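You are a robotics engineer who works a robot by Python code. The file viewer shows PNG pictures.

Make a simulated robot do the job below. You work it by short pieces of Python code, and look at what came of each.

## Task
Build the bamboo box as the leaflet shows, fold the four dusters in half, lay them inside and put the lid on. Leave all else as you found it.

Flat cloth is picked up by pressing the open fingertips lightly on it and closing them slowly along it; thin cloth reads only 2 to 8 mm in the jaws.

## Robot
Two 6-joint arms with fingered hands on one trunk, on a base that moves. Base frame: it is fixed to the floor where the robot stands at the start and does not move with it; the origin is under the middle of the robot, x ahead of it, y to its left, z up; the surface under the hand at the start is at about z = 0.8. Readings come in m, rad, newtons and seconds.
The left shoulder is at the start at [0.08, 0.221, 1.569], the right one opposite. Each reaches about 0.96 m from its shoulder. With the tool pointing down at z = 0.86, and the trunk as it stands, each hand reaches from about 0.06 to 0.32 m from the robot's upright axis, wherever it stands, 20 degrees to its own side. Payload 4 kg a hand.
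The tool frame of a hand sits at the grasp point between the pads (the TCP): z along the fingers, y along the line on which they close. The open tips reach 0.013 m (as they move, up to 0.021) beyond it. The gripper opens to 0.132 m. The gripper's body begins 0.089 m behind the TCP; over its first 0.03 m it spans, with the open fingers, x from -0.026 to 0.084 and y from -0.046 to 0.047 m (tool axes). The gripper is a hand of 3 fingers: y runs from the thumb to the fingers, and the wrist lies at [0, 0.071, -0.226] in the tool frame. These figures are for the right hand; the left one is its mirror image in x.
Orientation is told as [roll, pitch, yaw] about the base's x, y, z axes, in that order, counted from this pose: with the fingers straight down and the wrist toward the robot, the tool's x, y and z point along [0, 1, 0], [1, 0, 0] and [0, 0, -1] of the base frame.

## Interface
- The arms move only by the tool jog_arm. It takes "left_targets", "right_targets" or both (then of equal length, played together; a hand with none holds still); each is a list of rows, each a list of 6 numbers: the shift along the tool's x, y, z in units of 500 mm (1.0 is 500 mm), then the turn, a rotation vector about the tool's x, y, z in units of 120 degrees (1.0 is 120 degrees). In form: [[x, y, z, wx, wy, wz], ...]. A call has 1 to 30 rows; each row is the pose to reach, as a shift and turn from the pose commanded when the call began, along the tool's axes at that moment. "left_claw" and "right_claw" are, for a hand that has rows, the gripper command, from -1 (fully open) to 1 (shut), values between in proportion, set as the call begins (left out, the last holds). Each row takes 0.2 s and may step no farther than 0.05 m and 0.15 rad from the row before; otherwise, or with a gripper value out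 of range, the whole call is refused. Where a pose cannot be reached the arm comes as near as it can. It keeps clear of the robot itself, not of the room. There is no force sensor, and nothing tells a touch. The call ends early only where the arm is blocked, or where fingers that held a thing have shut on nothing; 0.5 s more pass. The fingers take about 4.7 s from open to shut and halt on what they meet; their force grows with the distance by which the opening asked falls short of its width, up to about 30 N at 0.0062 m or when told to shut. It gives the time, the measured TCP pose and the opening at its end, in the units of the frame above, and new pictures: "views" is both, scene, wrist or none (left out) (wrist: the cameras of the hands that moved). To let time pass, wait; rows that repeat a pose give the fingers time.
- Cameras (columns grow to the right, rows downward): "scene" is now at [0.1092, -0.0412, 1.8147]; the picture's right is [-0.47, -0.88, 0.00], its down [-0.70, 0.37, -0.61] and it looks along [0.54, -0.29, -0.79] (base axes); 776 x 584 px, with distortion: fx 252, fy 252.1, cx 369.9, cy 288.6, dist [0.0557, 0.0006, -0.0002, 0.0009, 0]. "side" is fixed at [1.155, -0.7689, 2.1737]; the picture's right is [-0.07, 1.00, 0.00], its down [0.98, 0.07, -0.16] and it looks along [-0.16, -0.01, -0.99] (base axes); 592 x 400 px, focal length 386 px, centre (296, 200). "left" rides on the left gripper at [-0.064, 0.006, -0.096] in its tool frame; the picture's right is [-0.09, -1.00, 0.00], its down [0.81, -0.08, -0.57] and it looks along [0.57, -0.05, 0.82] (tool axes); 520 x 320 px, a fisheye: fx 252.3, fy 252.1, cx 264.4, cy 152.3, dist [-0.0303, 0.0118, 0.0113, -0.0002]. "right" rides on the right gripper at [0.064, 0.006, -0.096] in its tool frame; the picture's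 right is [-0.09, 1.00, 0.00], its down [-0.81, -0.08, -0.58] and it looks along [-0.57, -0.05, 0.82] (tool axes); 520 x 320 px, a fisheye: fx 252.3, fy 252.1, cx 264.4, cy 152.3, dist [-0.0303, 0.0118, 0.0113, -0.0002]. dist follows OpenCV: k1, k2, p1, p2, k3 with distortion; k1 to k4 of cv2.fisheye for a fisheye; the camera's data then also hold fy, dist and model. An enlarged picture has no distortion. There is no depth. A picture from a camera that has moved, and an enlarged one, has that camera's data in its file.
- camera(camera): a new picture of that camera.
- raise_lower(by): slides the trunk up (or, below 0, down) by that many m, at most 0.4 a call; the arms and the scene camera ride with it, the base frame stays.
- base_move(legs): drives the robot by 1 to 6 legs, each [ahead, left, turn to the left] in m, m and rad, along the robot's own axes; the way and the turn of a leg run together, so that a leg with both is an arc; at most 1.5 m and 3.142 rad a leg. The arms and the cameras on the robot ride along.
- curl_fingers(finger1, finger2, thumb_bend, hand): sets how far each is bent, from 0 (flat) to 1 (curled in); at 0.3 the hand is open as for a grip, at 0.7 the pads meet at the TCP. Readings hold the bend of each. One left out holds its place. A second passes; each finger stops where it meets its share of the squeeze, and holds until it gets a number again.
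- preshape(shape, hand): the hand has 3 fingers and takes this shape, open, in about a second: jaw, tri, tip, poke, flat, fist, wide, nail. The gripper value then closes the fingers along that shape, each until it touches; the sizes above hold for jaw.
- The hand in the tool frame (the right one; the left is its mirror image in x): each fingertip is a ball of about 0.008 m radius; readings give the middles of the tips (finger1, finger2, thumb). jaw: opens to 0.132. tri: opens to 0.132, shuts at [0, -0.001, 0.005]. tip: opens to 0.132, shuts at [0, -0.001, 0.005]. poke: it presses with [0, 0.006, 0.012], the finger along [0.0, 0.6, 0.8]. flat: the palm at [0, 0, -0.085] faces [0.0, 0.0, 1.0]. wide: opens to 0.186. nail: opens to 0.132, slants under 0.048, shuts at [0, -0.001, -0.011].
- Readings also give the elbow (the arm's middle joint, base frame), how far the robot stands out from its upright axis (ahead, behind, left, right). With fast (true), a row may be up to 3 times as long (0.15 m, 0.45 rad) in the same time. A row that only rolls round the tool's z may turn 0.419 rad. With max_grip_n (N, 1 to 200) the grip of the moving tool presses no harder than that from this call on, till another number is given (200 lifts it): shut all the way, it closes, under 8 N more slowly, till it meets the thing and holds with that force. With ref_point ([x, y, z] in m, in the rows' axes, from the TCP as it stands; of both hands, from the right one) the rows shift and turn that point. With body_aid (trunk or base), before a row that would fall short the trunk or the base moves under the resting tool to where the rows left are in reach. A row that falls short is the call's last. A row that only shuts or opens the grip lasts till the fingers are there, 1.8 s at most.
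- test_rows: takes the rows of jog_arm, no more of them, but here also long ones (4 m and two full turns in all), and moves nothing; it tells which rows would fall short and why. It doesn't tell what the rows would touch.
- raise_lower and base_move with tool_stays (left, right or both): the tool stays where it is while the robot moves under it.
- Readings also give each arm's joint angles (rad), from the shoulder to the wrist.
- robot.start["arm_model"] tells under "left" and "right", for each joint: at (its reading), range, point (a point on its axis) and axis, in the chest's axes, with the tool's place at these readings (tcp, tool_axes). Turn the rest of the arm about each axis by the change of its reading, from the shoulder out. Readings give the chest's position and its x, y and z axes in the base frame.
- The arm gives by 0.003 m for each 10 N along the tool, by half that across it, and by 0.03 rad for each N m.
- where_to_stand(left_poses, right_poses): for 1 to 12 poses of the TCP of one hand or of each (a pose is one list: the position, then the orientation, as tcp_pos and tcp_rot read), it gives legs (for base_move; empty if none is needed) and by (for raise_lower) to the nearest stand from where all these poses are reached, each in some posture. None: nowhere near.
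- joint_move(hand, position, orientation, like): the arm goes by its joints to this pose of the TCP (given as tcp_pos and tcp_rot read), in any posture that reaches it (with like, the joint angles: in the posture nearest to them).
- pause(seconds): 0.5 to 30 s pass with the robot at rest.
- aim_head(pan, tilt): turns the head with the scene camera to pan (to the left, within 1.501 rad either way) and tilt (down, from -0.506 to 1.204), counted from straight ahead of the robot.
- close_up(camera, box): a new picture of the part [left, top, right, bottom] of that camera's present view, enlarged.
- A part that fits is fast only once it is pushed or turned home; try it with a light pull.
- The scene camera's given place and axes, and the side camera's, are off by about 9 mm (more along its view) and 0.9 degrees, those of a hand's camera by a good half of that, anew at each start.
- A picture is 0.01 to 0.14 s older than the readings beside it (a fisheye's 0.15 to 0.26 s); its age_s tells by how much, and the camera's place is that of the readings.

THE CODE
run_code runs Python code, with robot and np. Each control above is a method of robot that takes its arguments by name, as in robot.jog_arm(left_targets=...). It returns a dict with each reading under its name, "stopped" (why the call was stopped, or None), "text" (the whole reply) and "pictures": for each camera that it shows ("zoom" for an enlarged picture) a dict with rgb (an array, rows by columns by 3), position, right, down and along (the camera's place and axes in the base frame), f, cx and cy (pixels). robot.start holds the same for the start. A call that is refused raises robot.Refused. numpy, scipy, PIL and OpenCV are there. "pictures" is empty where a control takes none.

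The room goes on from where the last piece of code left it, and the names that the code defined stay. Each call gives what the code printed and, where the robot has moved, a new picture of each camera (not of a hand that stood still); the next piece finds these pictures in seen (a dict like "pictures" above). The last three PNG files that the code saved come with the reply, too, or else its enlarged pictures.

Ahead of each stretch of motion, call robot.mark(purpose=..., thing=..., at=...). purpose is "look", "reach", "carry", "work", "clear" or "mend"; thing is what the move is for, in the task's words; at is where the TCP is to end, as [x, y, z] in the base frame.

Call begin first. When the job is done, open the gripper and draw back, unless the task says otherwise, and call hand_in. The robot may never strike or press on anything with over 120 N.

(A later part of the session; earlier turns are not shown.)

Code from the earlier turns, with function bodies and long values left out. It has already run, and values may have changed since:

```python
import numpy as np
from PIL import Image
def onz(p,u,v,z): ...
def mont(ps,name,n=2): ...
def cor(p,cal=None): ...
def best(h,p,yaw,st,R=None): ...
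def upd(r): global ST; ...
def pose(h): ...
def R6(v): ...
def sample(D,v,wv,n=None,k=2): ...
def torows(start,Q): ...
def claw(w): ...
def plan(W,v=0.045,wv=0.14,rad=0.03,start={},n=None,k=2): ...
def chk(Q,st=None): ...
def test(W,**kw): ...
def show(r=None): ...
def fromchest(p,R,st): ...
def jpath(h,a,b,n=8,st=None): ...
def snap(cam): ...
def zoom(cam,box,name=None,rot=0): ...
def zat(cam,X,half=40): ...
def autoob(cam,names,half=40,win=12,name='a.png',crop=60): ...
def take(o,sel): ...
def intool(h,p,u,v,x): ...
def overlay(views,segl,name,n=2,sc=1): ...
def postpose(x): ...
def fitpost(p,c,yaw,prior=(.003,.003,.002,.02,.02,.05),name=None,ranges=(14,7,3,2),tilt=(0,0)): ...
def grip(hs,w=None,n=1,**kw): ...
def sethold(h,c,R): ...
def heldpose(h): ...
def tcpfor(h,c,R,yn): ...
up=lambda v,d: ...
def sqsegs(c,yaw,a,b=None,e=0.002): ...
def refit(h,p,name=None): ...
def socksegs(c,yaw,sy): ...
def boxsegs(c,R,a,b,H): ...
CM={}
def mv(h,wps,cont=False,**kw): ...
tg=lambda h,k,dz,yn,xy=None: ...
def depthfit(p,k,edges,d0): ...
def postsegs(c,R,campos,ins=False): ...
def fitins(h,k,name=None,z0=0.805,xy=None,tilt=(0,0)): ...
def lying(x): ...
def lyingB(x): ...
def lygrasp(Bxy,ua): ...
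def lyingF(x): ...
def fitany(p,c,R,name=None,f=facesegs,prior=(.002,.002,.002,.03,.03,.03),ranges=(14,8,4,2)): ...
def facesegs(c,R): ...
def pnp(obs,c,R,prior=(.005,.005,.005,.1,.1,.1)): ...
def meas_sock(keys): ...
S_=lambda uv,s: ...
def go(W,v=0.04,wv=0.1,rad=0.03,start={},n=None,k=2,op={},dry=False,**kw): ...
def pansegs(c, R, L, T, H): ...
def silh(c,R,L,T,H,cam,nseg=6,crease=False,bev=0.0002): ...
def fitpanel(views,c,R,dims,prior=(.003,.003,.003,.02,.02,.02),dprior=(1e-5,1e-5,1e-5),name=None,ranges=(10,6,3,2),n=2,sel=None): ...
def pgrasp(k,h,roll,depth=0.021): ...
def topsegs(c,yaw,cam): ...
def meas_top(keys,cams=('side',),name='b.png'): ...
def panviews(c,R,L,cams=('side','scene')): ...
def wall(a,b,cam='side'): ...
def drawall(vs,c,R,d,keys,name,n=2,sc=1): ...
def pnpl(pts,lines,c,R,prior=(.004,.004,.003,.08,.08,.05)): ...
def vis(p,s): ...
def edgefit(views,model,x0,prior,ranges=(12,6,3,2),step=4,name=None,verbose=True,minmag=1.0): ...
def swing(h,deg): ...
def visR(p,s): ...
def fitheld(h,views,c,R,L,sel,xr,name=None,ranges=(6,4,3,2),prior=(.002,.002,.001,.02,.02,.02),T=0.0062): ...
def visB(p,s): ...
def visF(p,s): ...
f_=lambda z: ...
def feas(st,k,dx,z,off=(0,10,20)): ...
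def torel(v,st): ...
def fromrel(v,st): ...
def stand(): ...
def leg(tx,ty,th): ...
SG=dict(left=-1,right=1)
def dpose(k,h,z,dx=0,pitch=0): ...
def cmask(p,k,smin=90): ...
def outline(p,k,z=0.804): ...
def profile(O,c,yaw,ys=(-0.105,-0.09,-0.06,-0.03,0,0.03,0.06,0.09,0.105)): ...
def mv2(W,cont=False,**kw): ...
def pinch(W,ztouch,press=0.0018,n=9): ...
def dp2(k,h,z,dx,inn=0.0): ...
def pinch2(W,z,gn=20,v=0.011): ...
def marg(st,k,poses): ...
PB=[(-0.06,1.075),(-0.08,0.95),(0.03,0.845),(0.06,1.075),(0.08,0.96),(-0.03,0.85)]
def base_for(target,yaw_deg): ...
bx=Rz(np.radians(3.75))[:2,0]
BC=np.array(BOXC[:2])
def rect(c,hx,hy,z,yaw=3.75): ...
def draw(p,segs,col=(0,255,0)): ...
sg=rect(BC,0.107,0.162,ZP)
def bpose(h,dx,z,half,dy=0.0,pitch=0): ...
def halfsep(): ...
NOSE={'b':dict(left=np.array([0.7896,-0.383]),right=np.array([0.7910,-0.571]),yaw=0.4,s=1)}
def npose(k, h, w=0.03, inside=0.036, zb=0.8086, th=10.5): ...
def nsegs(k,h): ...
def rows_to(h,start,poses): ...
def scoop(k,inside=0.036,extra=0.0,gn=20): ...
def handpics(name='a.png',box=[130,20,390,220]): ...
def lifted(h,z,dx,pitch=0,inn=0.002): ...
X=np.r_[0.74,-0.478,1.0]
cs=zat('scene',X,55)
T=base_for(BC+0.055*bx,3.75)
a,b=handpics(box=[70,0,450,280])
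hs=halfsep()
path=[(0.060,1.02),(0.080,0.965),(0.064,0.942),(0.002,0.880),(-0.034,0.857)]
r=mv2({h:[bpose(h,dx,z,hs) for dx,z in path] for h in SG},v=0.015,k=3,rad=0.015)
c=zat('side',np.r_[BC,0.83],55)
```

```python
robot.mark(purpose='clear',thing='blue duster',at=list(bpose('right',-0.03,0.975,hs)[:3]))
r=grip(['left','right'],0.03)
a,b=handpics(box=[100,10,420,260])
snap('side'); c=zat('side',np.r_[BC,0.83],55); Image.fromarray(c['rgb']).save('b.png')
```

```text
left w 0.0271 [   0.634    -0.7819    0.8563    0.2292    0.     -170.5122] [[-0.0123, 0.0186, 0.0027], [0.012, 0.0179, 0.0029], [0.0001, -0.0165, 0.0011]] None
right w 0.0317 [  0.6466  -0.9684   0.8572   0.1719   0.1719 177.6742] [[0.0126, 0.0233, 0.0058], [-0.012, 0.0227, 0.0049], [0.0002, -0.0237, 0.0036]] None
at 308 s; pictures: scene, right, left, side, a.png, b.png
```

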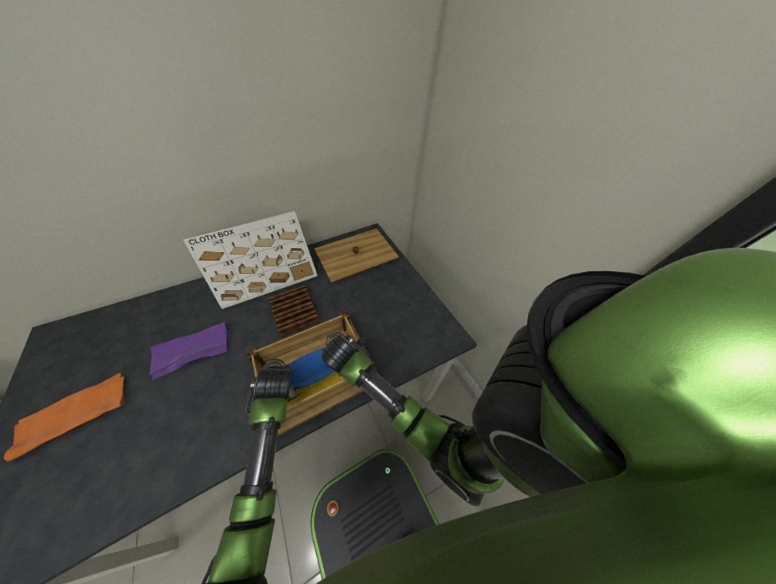

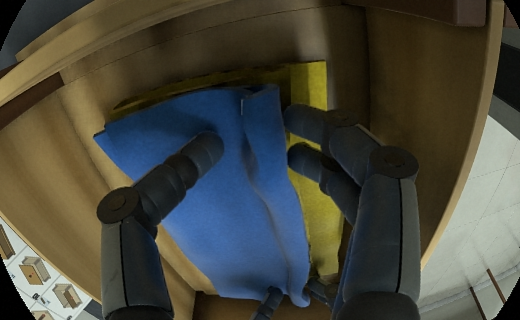

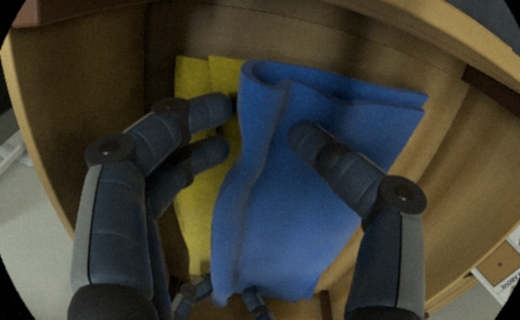

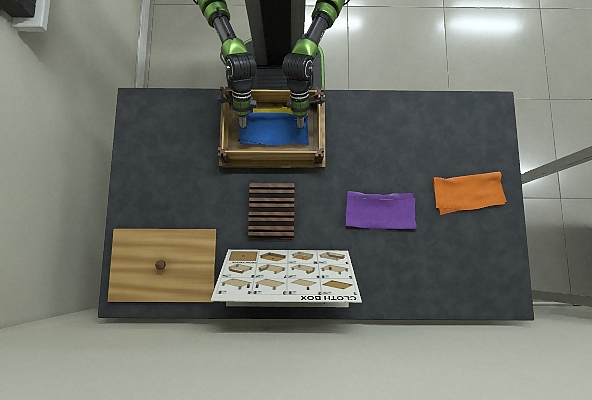

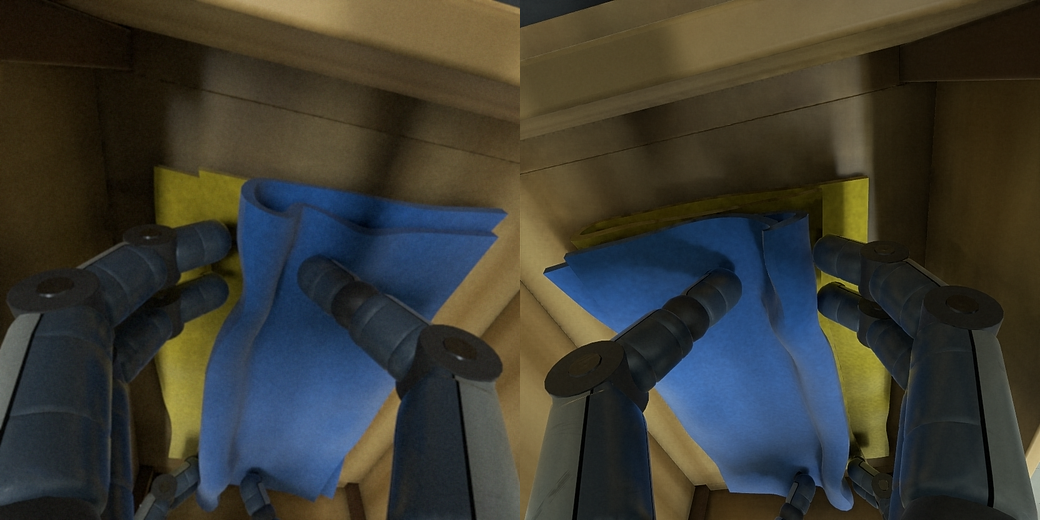

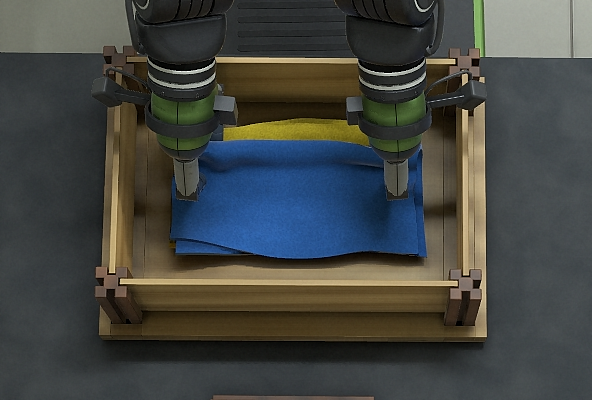

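```python
r=mv2({h:[bpose(h,-0.034,0.895,hs),bpose(h,-0.02,0.95,hs),bpose(h,0.06,0.985,hs)] for h in SG},v=0.028,k=2,rad=0.02)
snap('scene'); snap('side')
c=zat('scene',np.r_[BC,0.83],65); Image.fromarray(c['rgb']).save('a.png')
a,b=handpics('b.png',box=[100,0,420,260])
NOSE['p']=dict(left=np.array([1.0011,-0.372]),right=np.array([1.0059,-0.561]),yaw=1.5,s=1)
for x in (0.26,0.30,0.34,0.38):
    st=(x,-0.485,0.03,1.45); out=[]
    for th,dz in((10.5,0.03),(18.5,0),(0,0.26)):
        for h in SG:
            v=up(npose('p',h,0.004 if th!=10.5 else 0.03,th=th),dz); m,q=best(h,v[:3],v[5],st,R6(v)); out.append('%.2f/%.2f'%(m,q[3]))
    print(x,out)
```

```text
left 9 rows -> [   0.7277   -0.7784    0.9849    0.1146    0.     -169.9966] err mm [-0.4  0.1 -0.1] w 0.0304
right 9 rows -> [  0.7406  -0.9646   0.9846   0.      -0.4011 177.6742] err mm [ 0.3  0.  -0.4] w 0.0315
0.26 ['-1.00/0.03', '-1.00/0.15', '-1.00/0.03', '-1.00/0.03', '0.16/1.40', '0.16/1.41']
0.3 ['0.26/0.72', '0.27/0.73', '-1.00/0.15', '-1.00/0.14', '0.15/1.58', '0.16/1.58']
0.34 ['0.25/1.00', '0.26/1.01', '0.24/0.73', '0.24/0.74', '0.15/1.74', '0.16/1.74']
0.38 ['0.25/1.21', '0.27/1.21', '0.23/1.01', '0.25/1.01', '0.16/1.88', '0.17/1.88']
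at 311 s; pictures: scene, right, left, side, a.png, b.png
```

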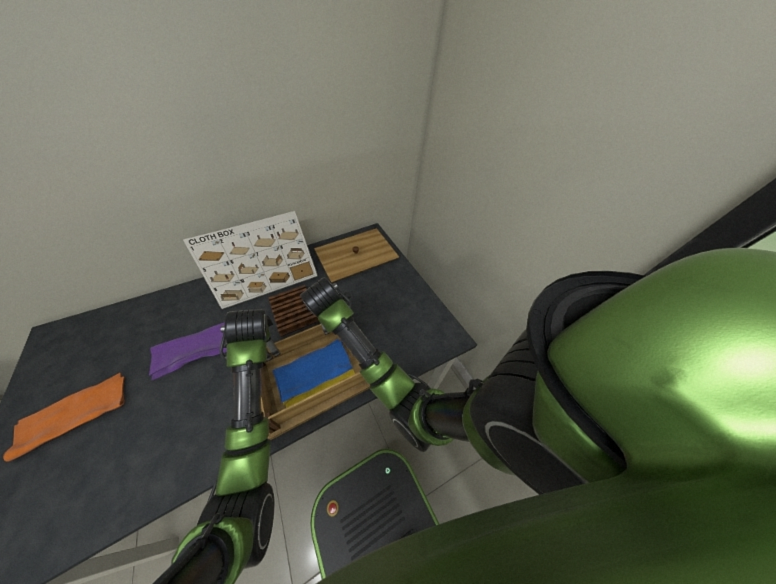

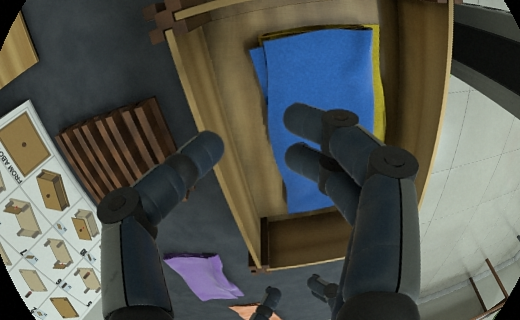

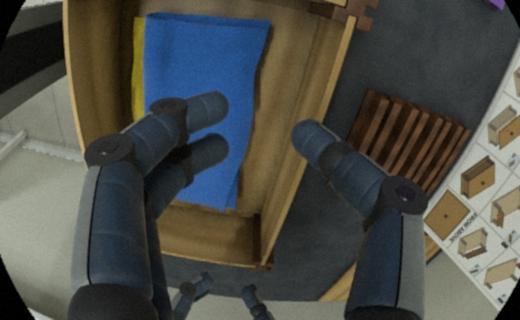

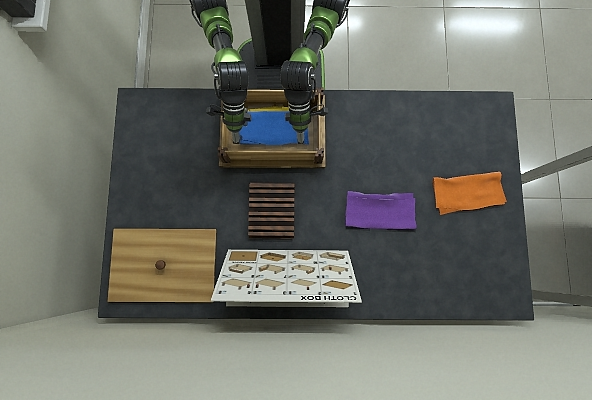

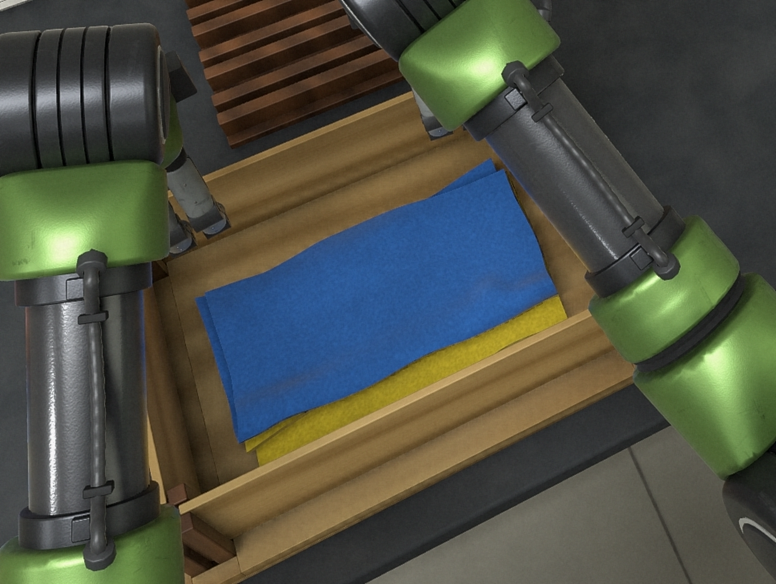

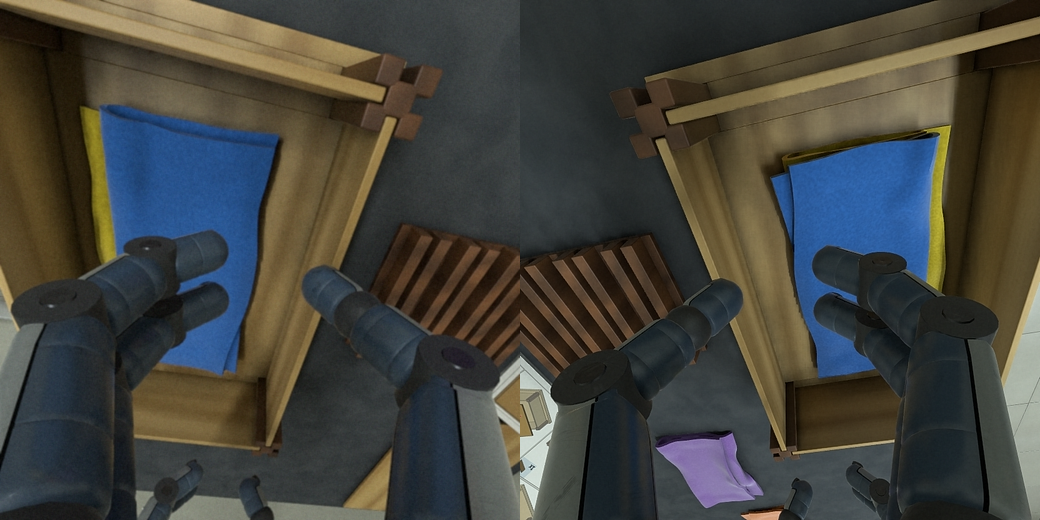

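```python
v=zoom('side',[200,0,350,100],'a.png'); pl=snap('left'); pr=snap('right'); print(stand())
a=zoom('left',[0,0,160,160]); b=zoom('right',[360,0,520,160]); mont([a,b],'b.png')
c=cor(v)
for z in (0.2,0.3,0.4): print(z,onz(c,296,260,z))
```

```text
(0.1837, -0.9054, np.float64(0.08640482488217868), 1.4503)
0.2 [ 0.0868 -0.944   0.2   ]
0.3 [ 0.141  -0.9348  0.3   ]
0.4 [ 0.1953 -0.9256  0.4   ]
at 311 s; pictures: a.png, b.png
```

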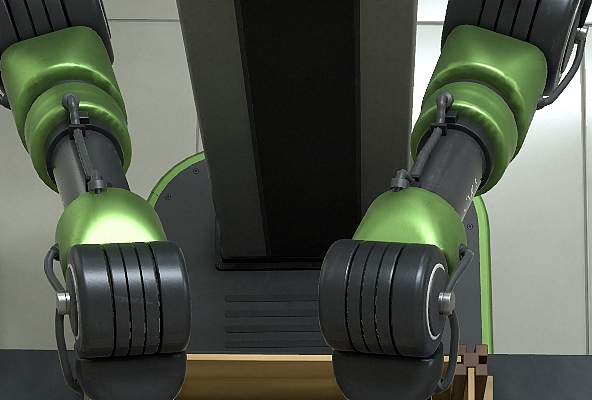

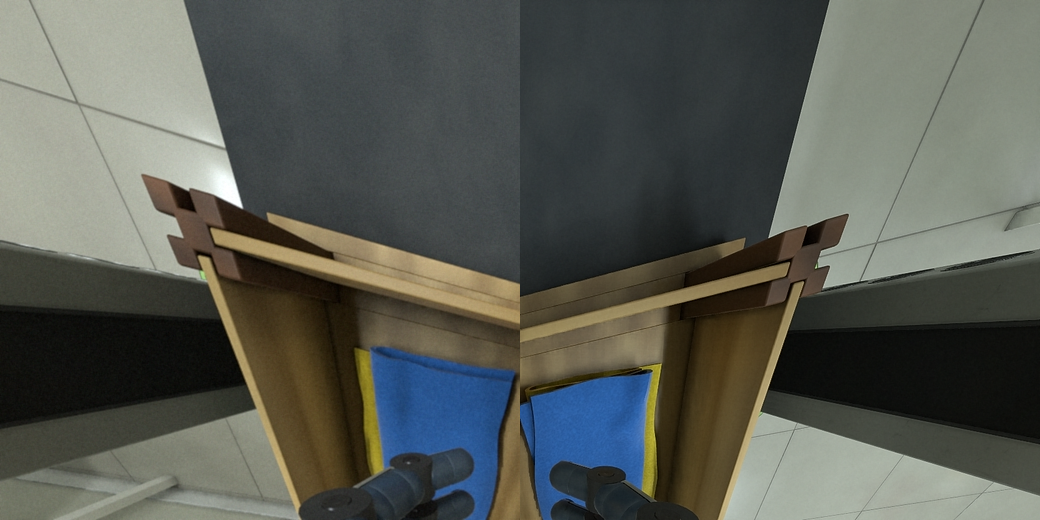

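```python
robot.mark(purpose='reach',thing='purple duster',at=list(npose('p','right')[:3]))
r=upd(robot.base_move(legs=[leg(0.37,-0.488,0.04)])); print(r['stopped'],stand())
r=mv2({h:[up(npose('p',h),0.075),up(npose('p',h),0.036)] for h in SG},v=0.028,k=2,op=dict(left=0.03,right=0.03))
a,b=handpics()
mont([draw(a,nsegs('p','left'),(255,0,0)),draw(b,nsegs('p','right'),(255,0,0))],'a.png')
```

```text
None (0.3721, -0.4853, np.float64(0.03911134998652041), 1.4502)
left 8 rows -> [   0.9877   -0.3709    0.854     0.1146  -10.4851 -172.1738] err mm [-0.5 -1.   0.6] w 0.0304
right 8 rows -> [  0.9928  -0.5654   0.8539  -0.1146 -10.3132 175.497 ] err mm [-0.4 -1.6  0.5] w 0.0315
at 315 s; pictures: scene, right, left, side, a.png
```

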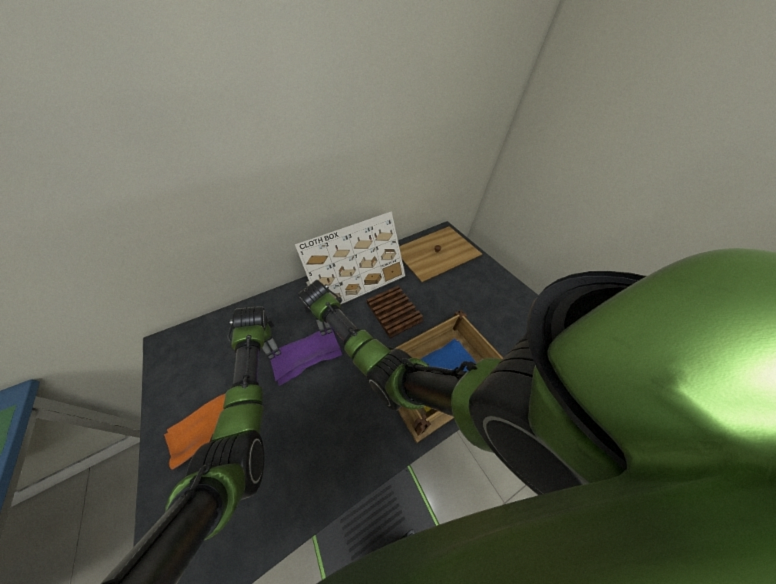

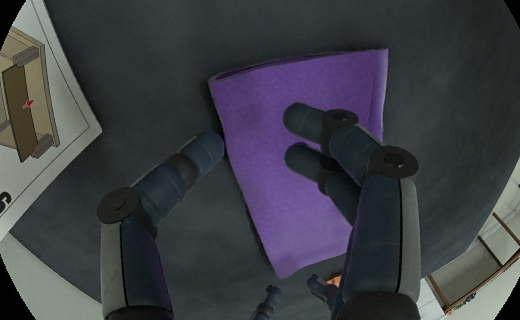

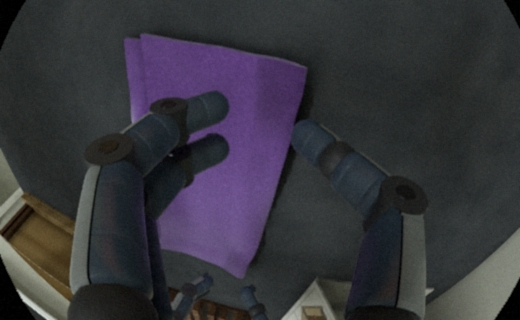

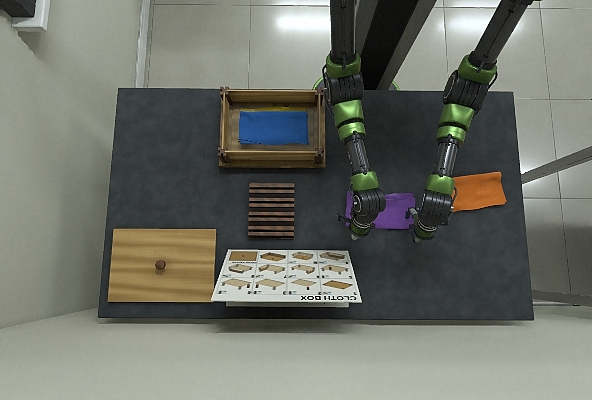

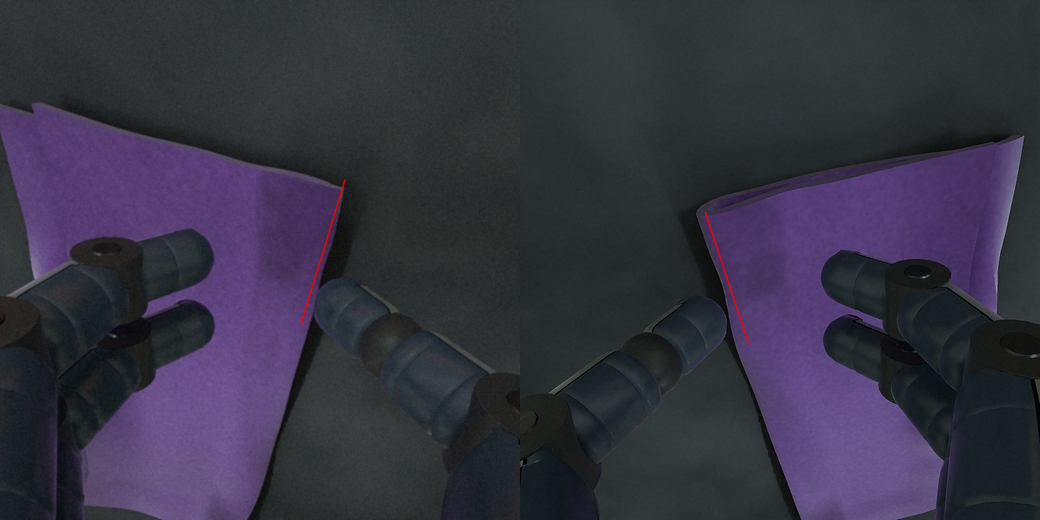

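```python
NOSE['p']['left'][0]+=0.002; NOSE['p']['right'][0]+=0.003
r=mv2({h:[npose('p',h)] for h in SG},v=0.009,k=3,cont=True)
a,b=handpics('b.png')
scoop('p',extra=0.002)
a,b=handpics()
```

```text
left 7 rows -> [   0.9901   -0.371     0.8192    0.1146  -10.3705 -172.1738] err mm [-0.1 -1.1  1.8] w 0.0306
right 7 rows -> [  0.996   -0.5652   0.8186  -0.1146 -10.3132 175.497 ] err mm [-0.2 -1.4  1.2] w 0.0315
left w 0.0009 [   0.9757   -0.373     0.8204    0.      -18.3919 -172.6895] [-0.2 -1.4  2.2] [[-0.012, 0.0078, 0.005], [0.0122, 0.0057, 0.0057], [0.0, -0.0133, 0.0049]] None
right w 0.0 [  0.981   -0.5636   0.8203  -0.2292 -18.2774 175.497 ] [-0.8 -0.8  2.1] [[0.0123, 0.0048, 0.007], [-0.0115, 0.0083, 0.007], [0.0002, -0.016, 0.0056]] None
at 319 s; pictures: scene, right, left, side, b.png, a.png
```

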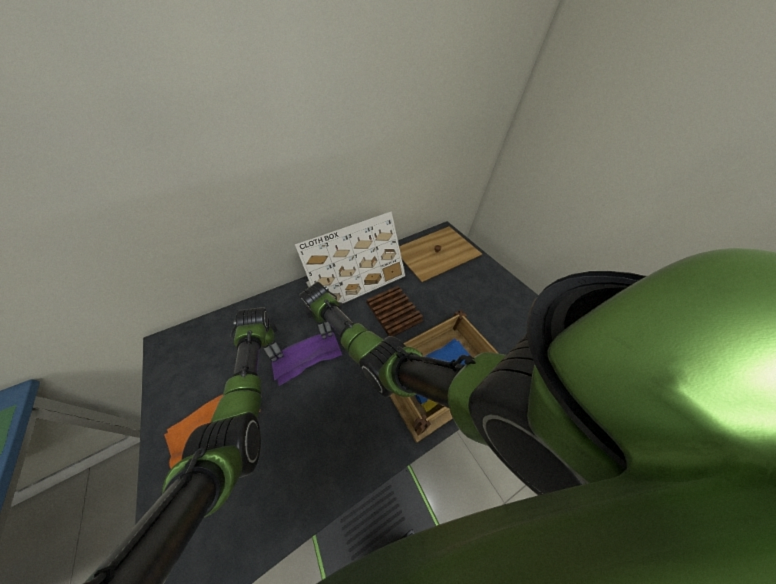

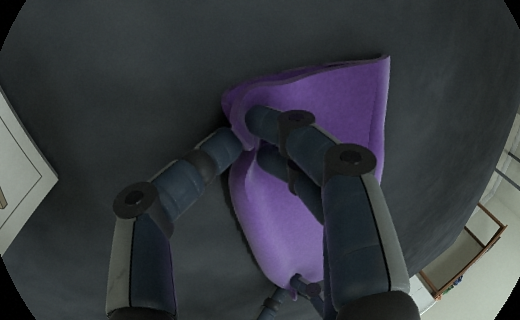

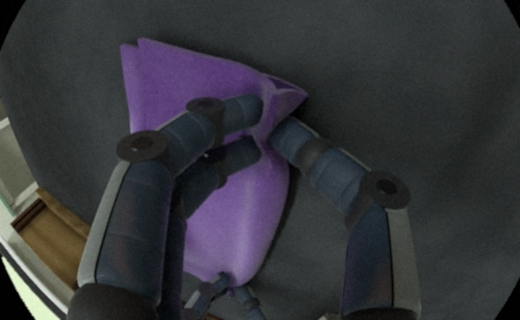

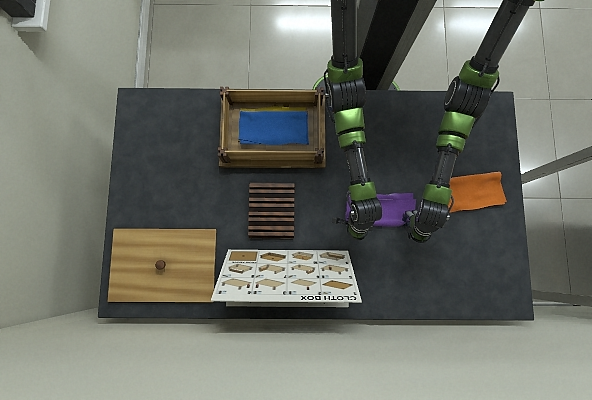

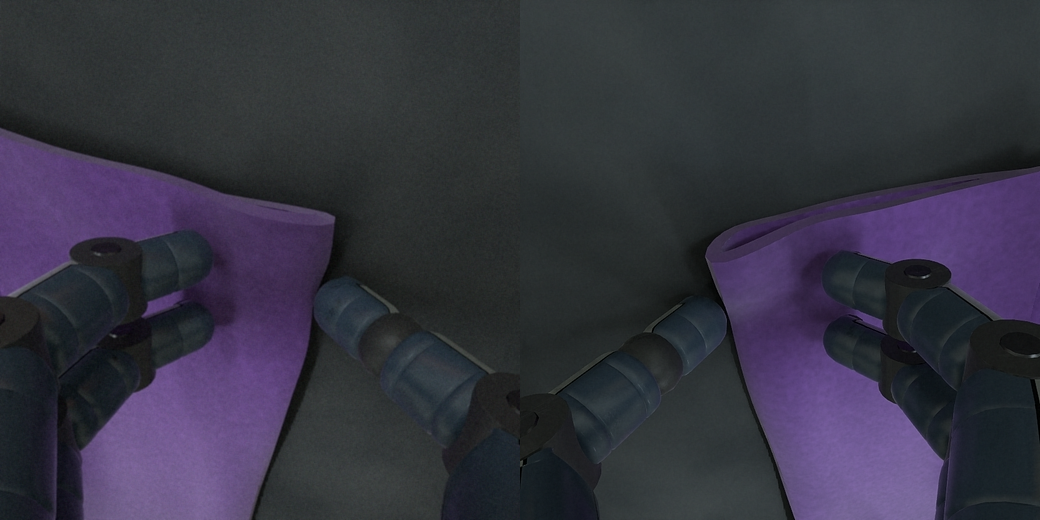

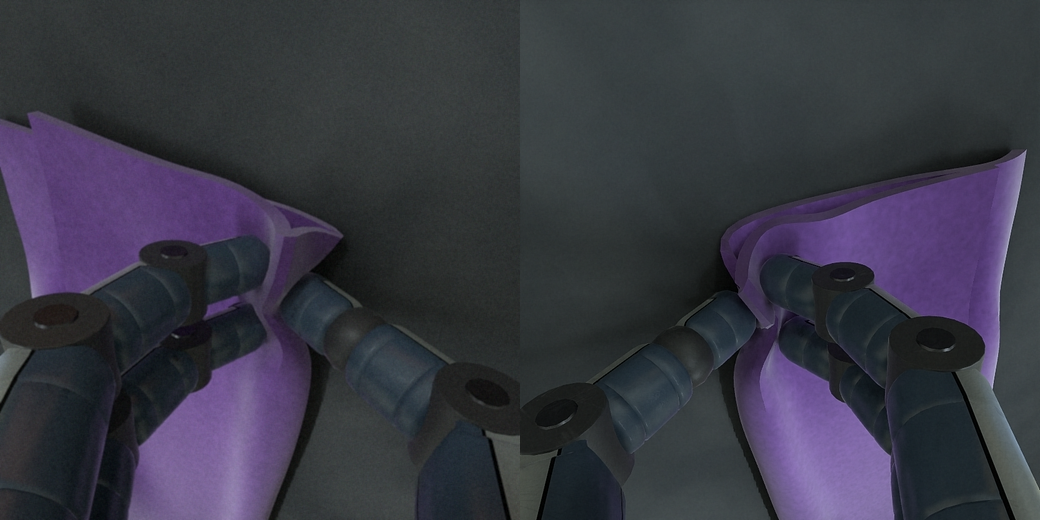

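```python
robot.mark(purpose='carry',thing='purple duster',at=list(bpose('right',0.04,0.87,0.094)[:3]))
G={h:CM[h].copy() for h in SG}
r=mv2({h:[lifted(h,0.885,-0.014,-6)] for h in SG},v=0.012,wv=0.05,k=3,cont=True)
a,b=handpics(box=[100,10,420,260])
```

```text
left 9 rows -> [   0.9611   -0.3758    0.8856    0.       -6.0161 -172.5749] err mm [-0.9 -1.8  0.6] w 0.0004
right 9 rows -> [  0.9676  -0.5632   0.8849  -0.2292  -5.9015 175.497 ] err mm [-0.1 -1.9 -0.1] w 0.0
at 322 s; pictures: scene, right, left, side, a.png
```

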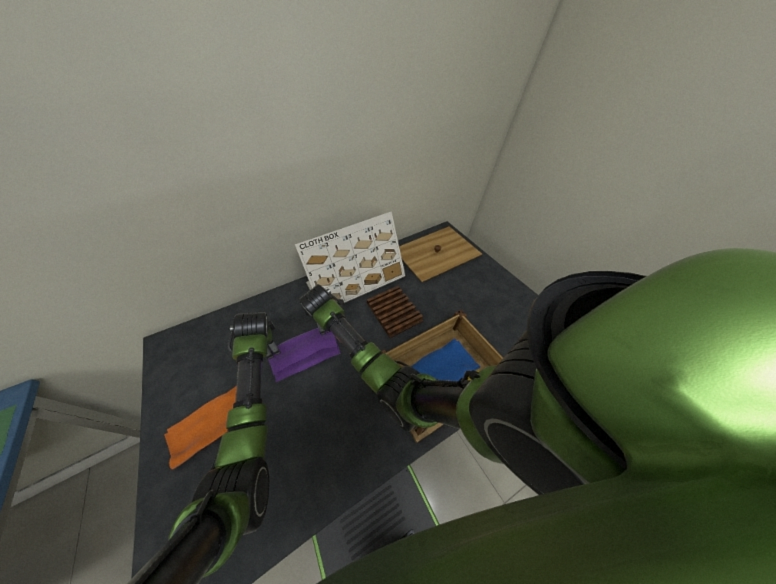

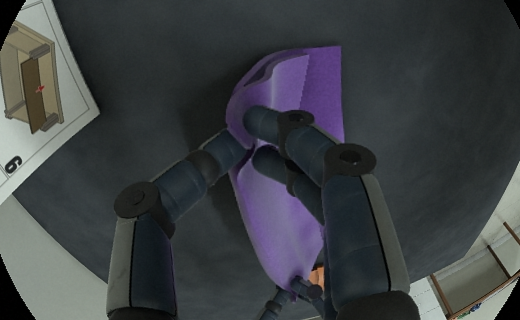

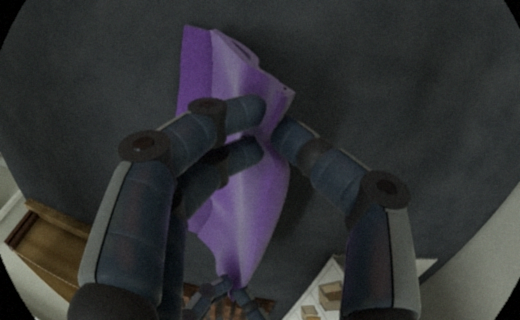

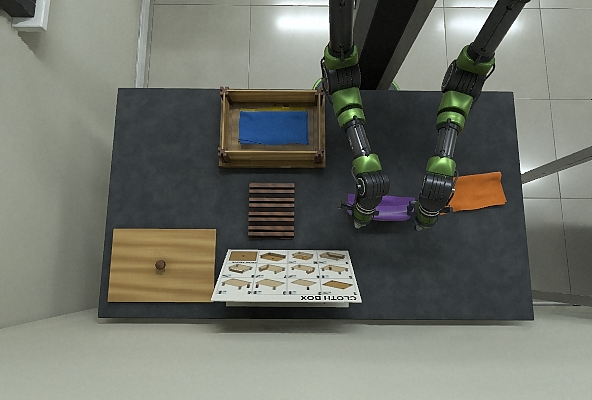

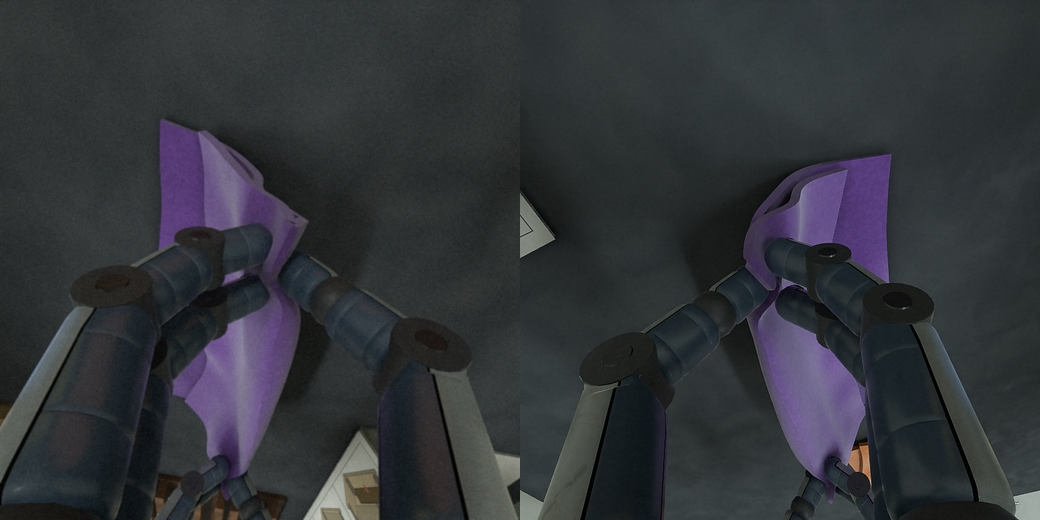

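```python
ca,cb=cor(a),cor(b)
print(onz(ca,163,120,0.804),onz(ca,201,131,0.810)); print(onz(cb,370,155,0.804),onz(cb,327,170,0.810))
snap('scene'); cs=zat('scene',np.r_[0.94,-0.47,0.83],42); Image.fromarray(cs['rgb']).save('b.png')
a2=zoom('left',[160,10,330,170]); b2=zoom('right',[190,20,360,180]); mont([a2,b2],'a.png')
```

```text
[ 0.8892 -0.3462  0.804 ] [ 0.9116 -0.3455  0.81  ]
[ 0.8906 -0.5867  0.804 ] [ 0.9177 -0.585   0.81  ]
at 322 s; pictures: b.png, a.png
```

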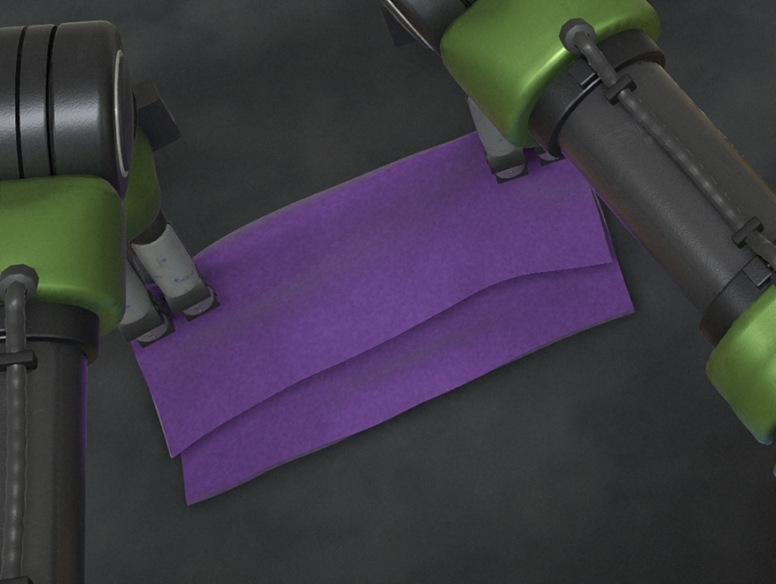

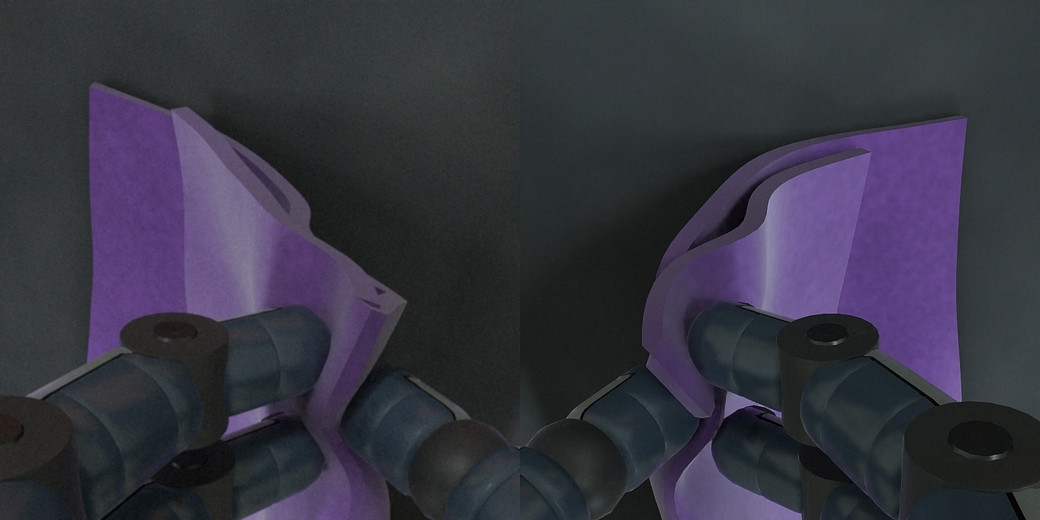

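```python
r=mv2({h:[lifted(h,0.965,-0.035),lifted(h,1.08,-0.09)] for h in SG},v=0.024,wv=0.06,k=3,cont=True)
a,b=handpics('b.png',box=[100,10,420,260])
T=base_for(BC-0.05*bx,3.75); print(T,marg((*T,1.45),'box',PB[:3]))
```

```text
left 12 rows -> [   0.8848   -0.3787    1.0801    0.        0.1146 -172.5749] err mm [-1.2 -2.4  0.1] w 0.0002
right 12 rows -> [  0.8908  -0.5662   1.0794  -0.2865   0.1146 175.497 ] err mm [-0.9 -2.6 -0.6] w 0.0
(np.float64(0.10710543590616117), np.float64(-0.9127483749849964), np.float64(0.07277196543108151)) [0.19 0.31 0.34]
at 326 s; pictures: scene, right, left, side, b.png
```

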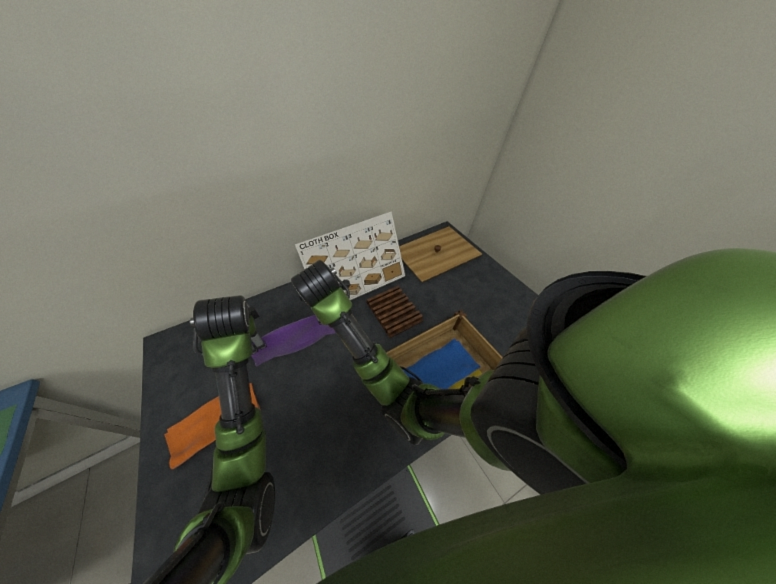

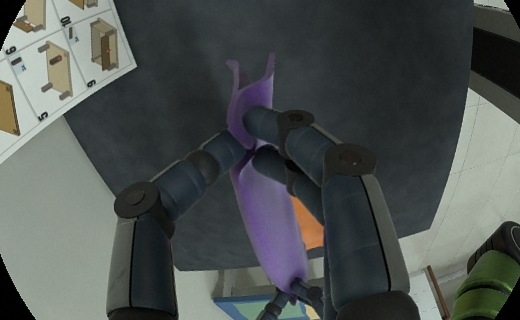

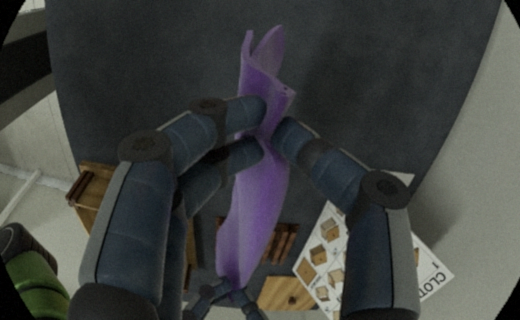

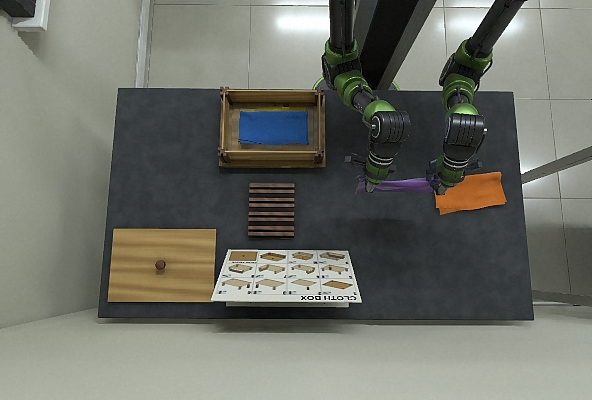

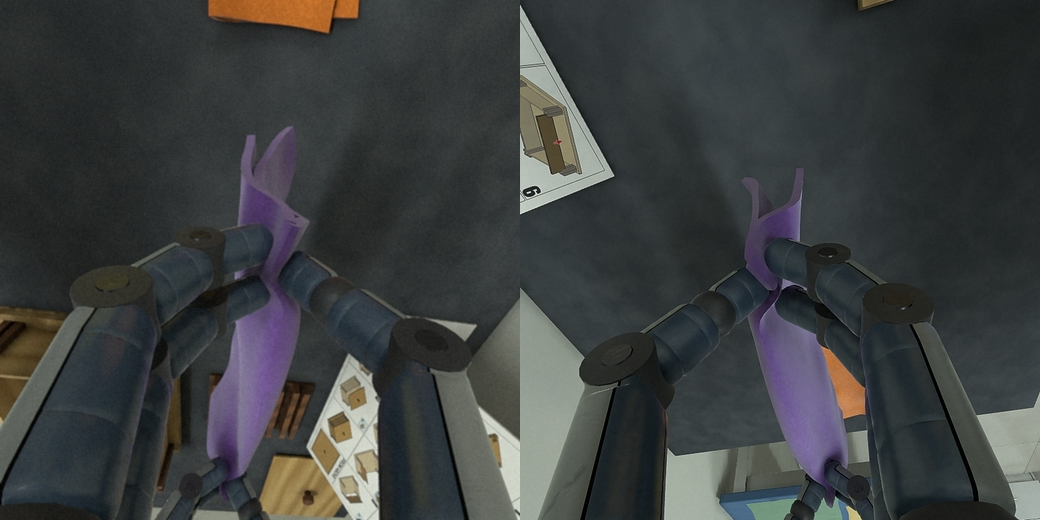

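```python
r=upd(robot.base_move(legs=[leg(*T)])); print(r['stopped'],stand()); show()
a,b=handpics(box=[100,10,420,260]); mont([draw(a,sg),draw(b,sg)],'a.png')
snap('scene'); snap('side'); X=np.r_[BC-0.05*bx,1.0]
cs=zat('scene',X,55); Image.fromarray(cs['rgb']).save('b.png'); c=zat('side',X,40); Image.fromarray(c['rgb']).save('c.png')
```

```text
None (0.109, -0.9157, np.float64(0.06805151653094878), 1.4502)
t 329.3 stopped None
left [ 0.6209 -0.7901  1.0807] [   0.      0.11 -170.91] w 0.0002 q [-0.356, 0.232, 0.0, 2.117, -0.283, -1.691, -2.827]
right [ 0.6325 -0.9775  1.0802] [ -0.29   0.11 177.1 ] w 0.0 q [-0.342, 0.223, 0.0, 2.128, -0.288, -1.695, -2.813]
at 330 s; pictures: scene, right, left, side, a.png, b.png, c.png
```

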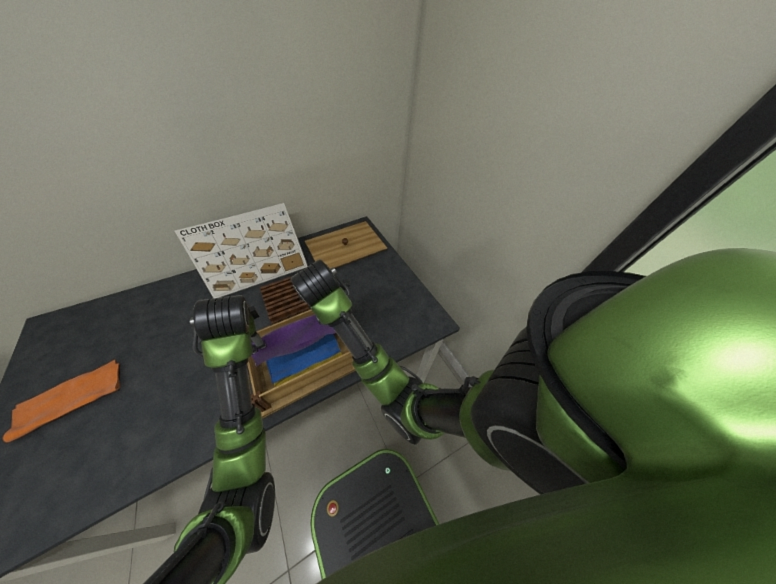

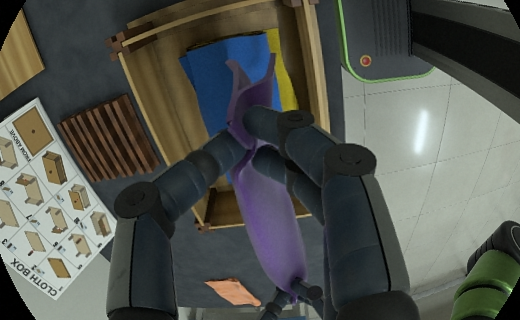

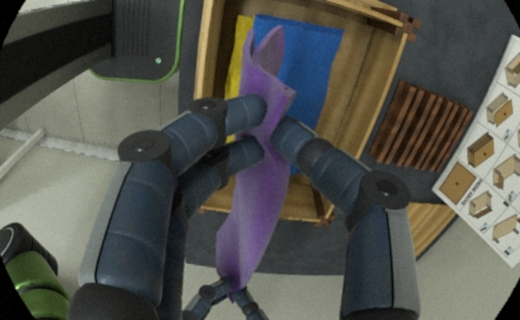

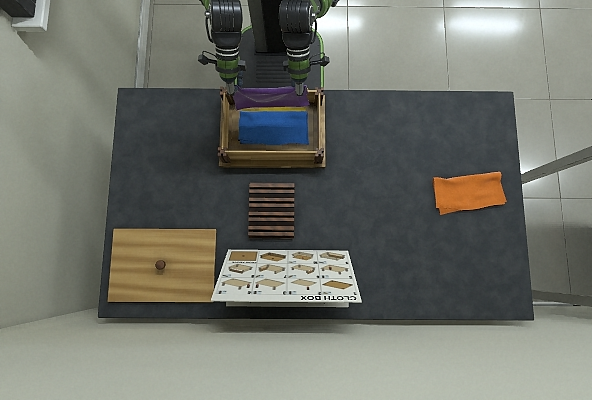

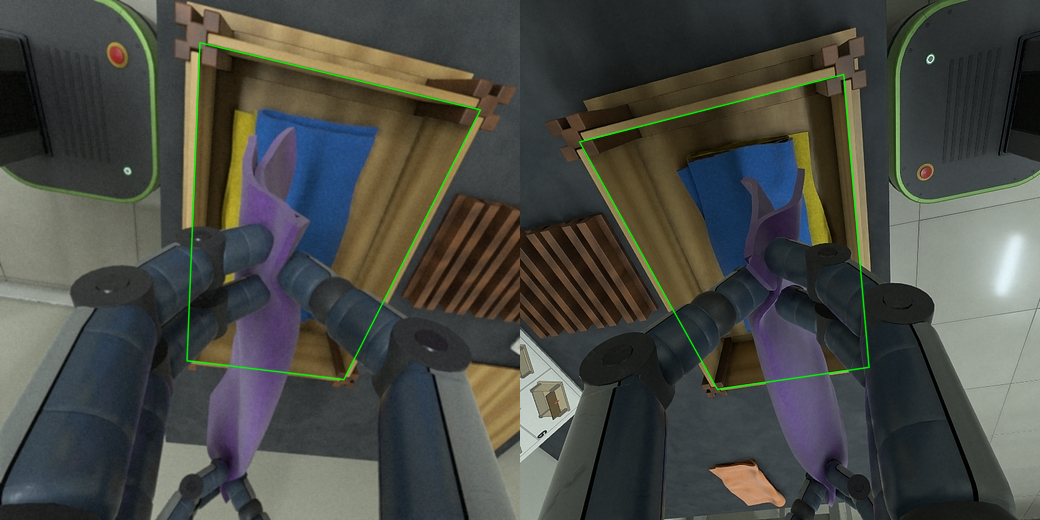

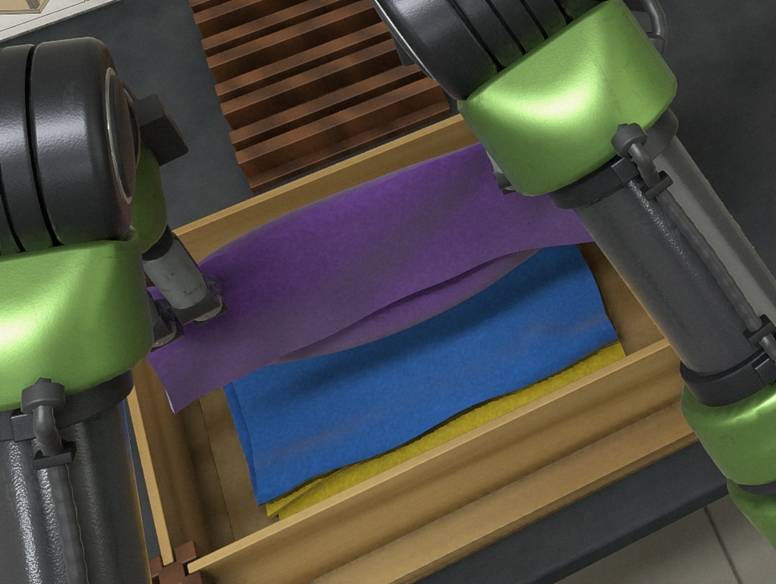

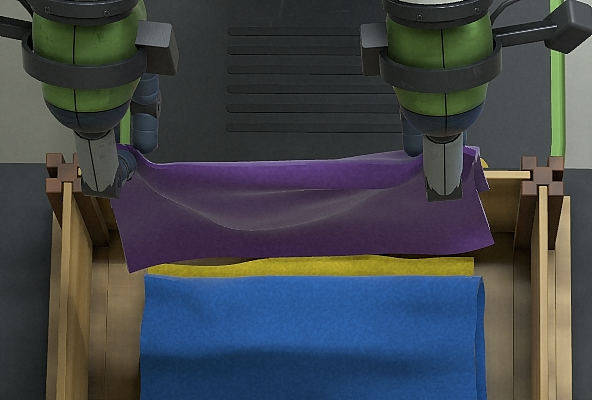

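```python
hs=halfsep()
path=[(-0.068,1.03,0),(-0.086,0.996,0),(-0.052,0.975,0),(0.010,0.905,4),(0.048,0.874,8)]
r=mv2({h:[bpose(h,dx,z,hs,0,pt) for dx,z,pt in path] for h in SG},v=0.014,k=3,rad=0.015)
snap('scene'); snap('side')
c=zat('scene',np.r_[BC,0.85],55); Image.fromarray(c['rgb']).save('b.png')
c=zat('side',np.r_[BC,0.85],45); Image.fromarray(c['rgb']).save('c.png')
a,b=handpics(box=[60,10,440,260])
```

```text
left 23 rows -> [   0.7163   -0.7783    0.8736    0.        7.9068 -170.2831] err mm [ 0.2  0.4 -0.4] w 0.0002
right 23 rows -> [  0.7286  -0.9651   0.8734  -0.1146   7.7922 177.6169] err mm [ 0.2  0.9 -0.6] w 0.0
at 335 s; pictures: scene, right, left, side, b.png, c.png, a.png
```

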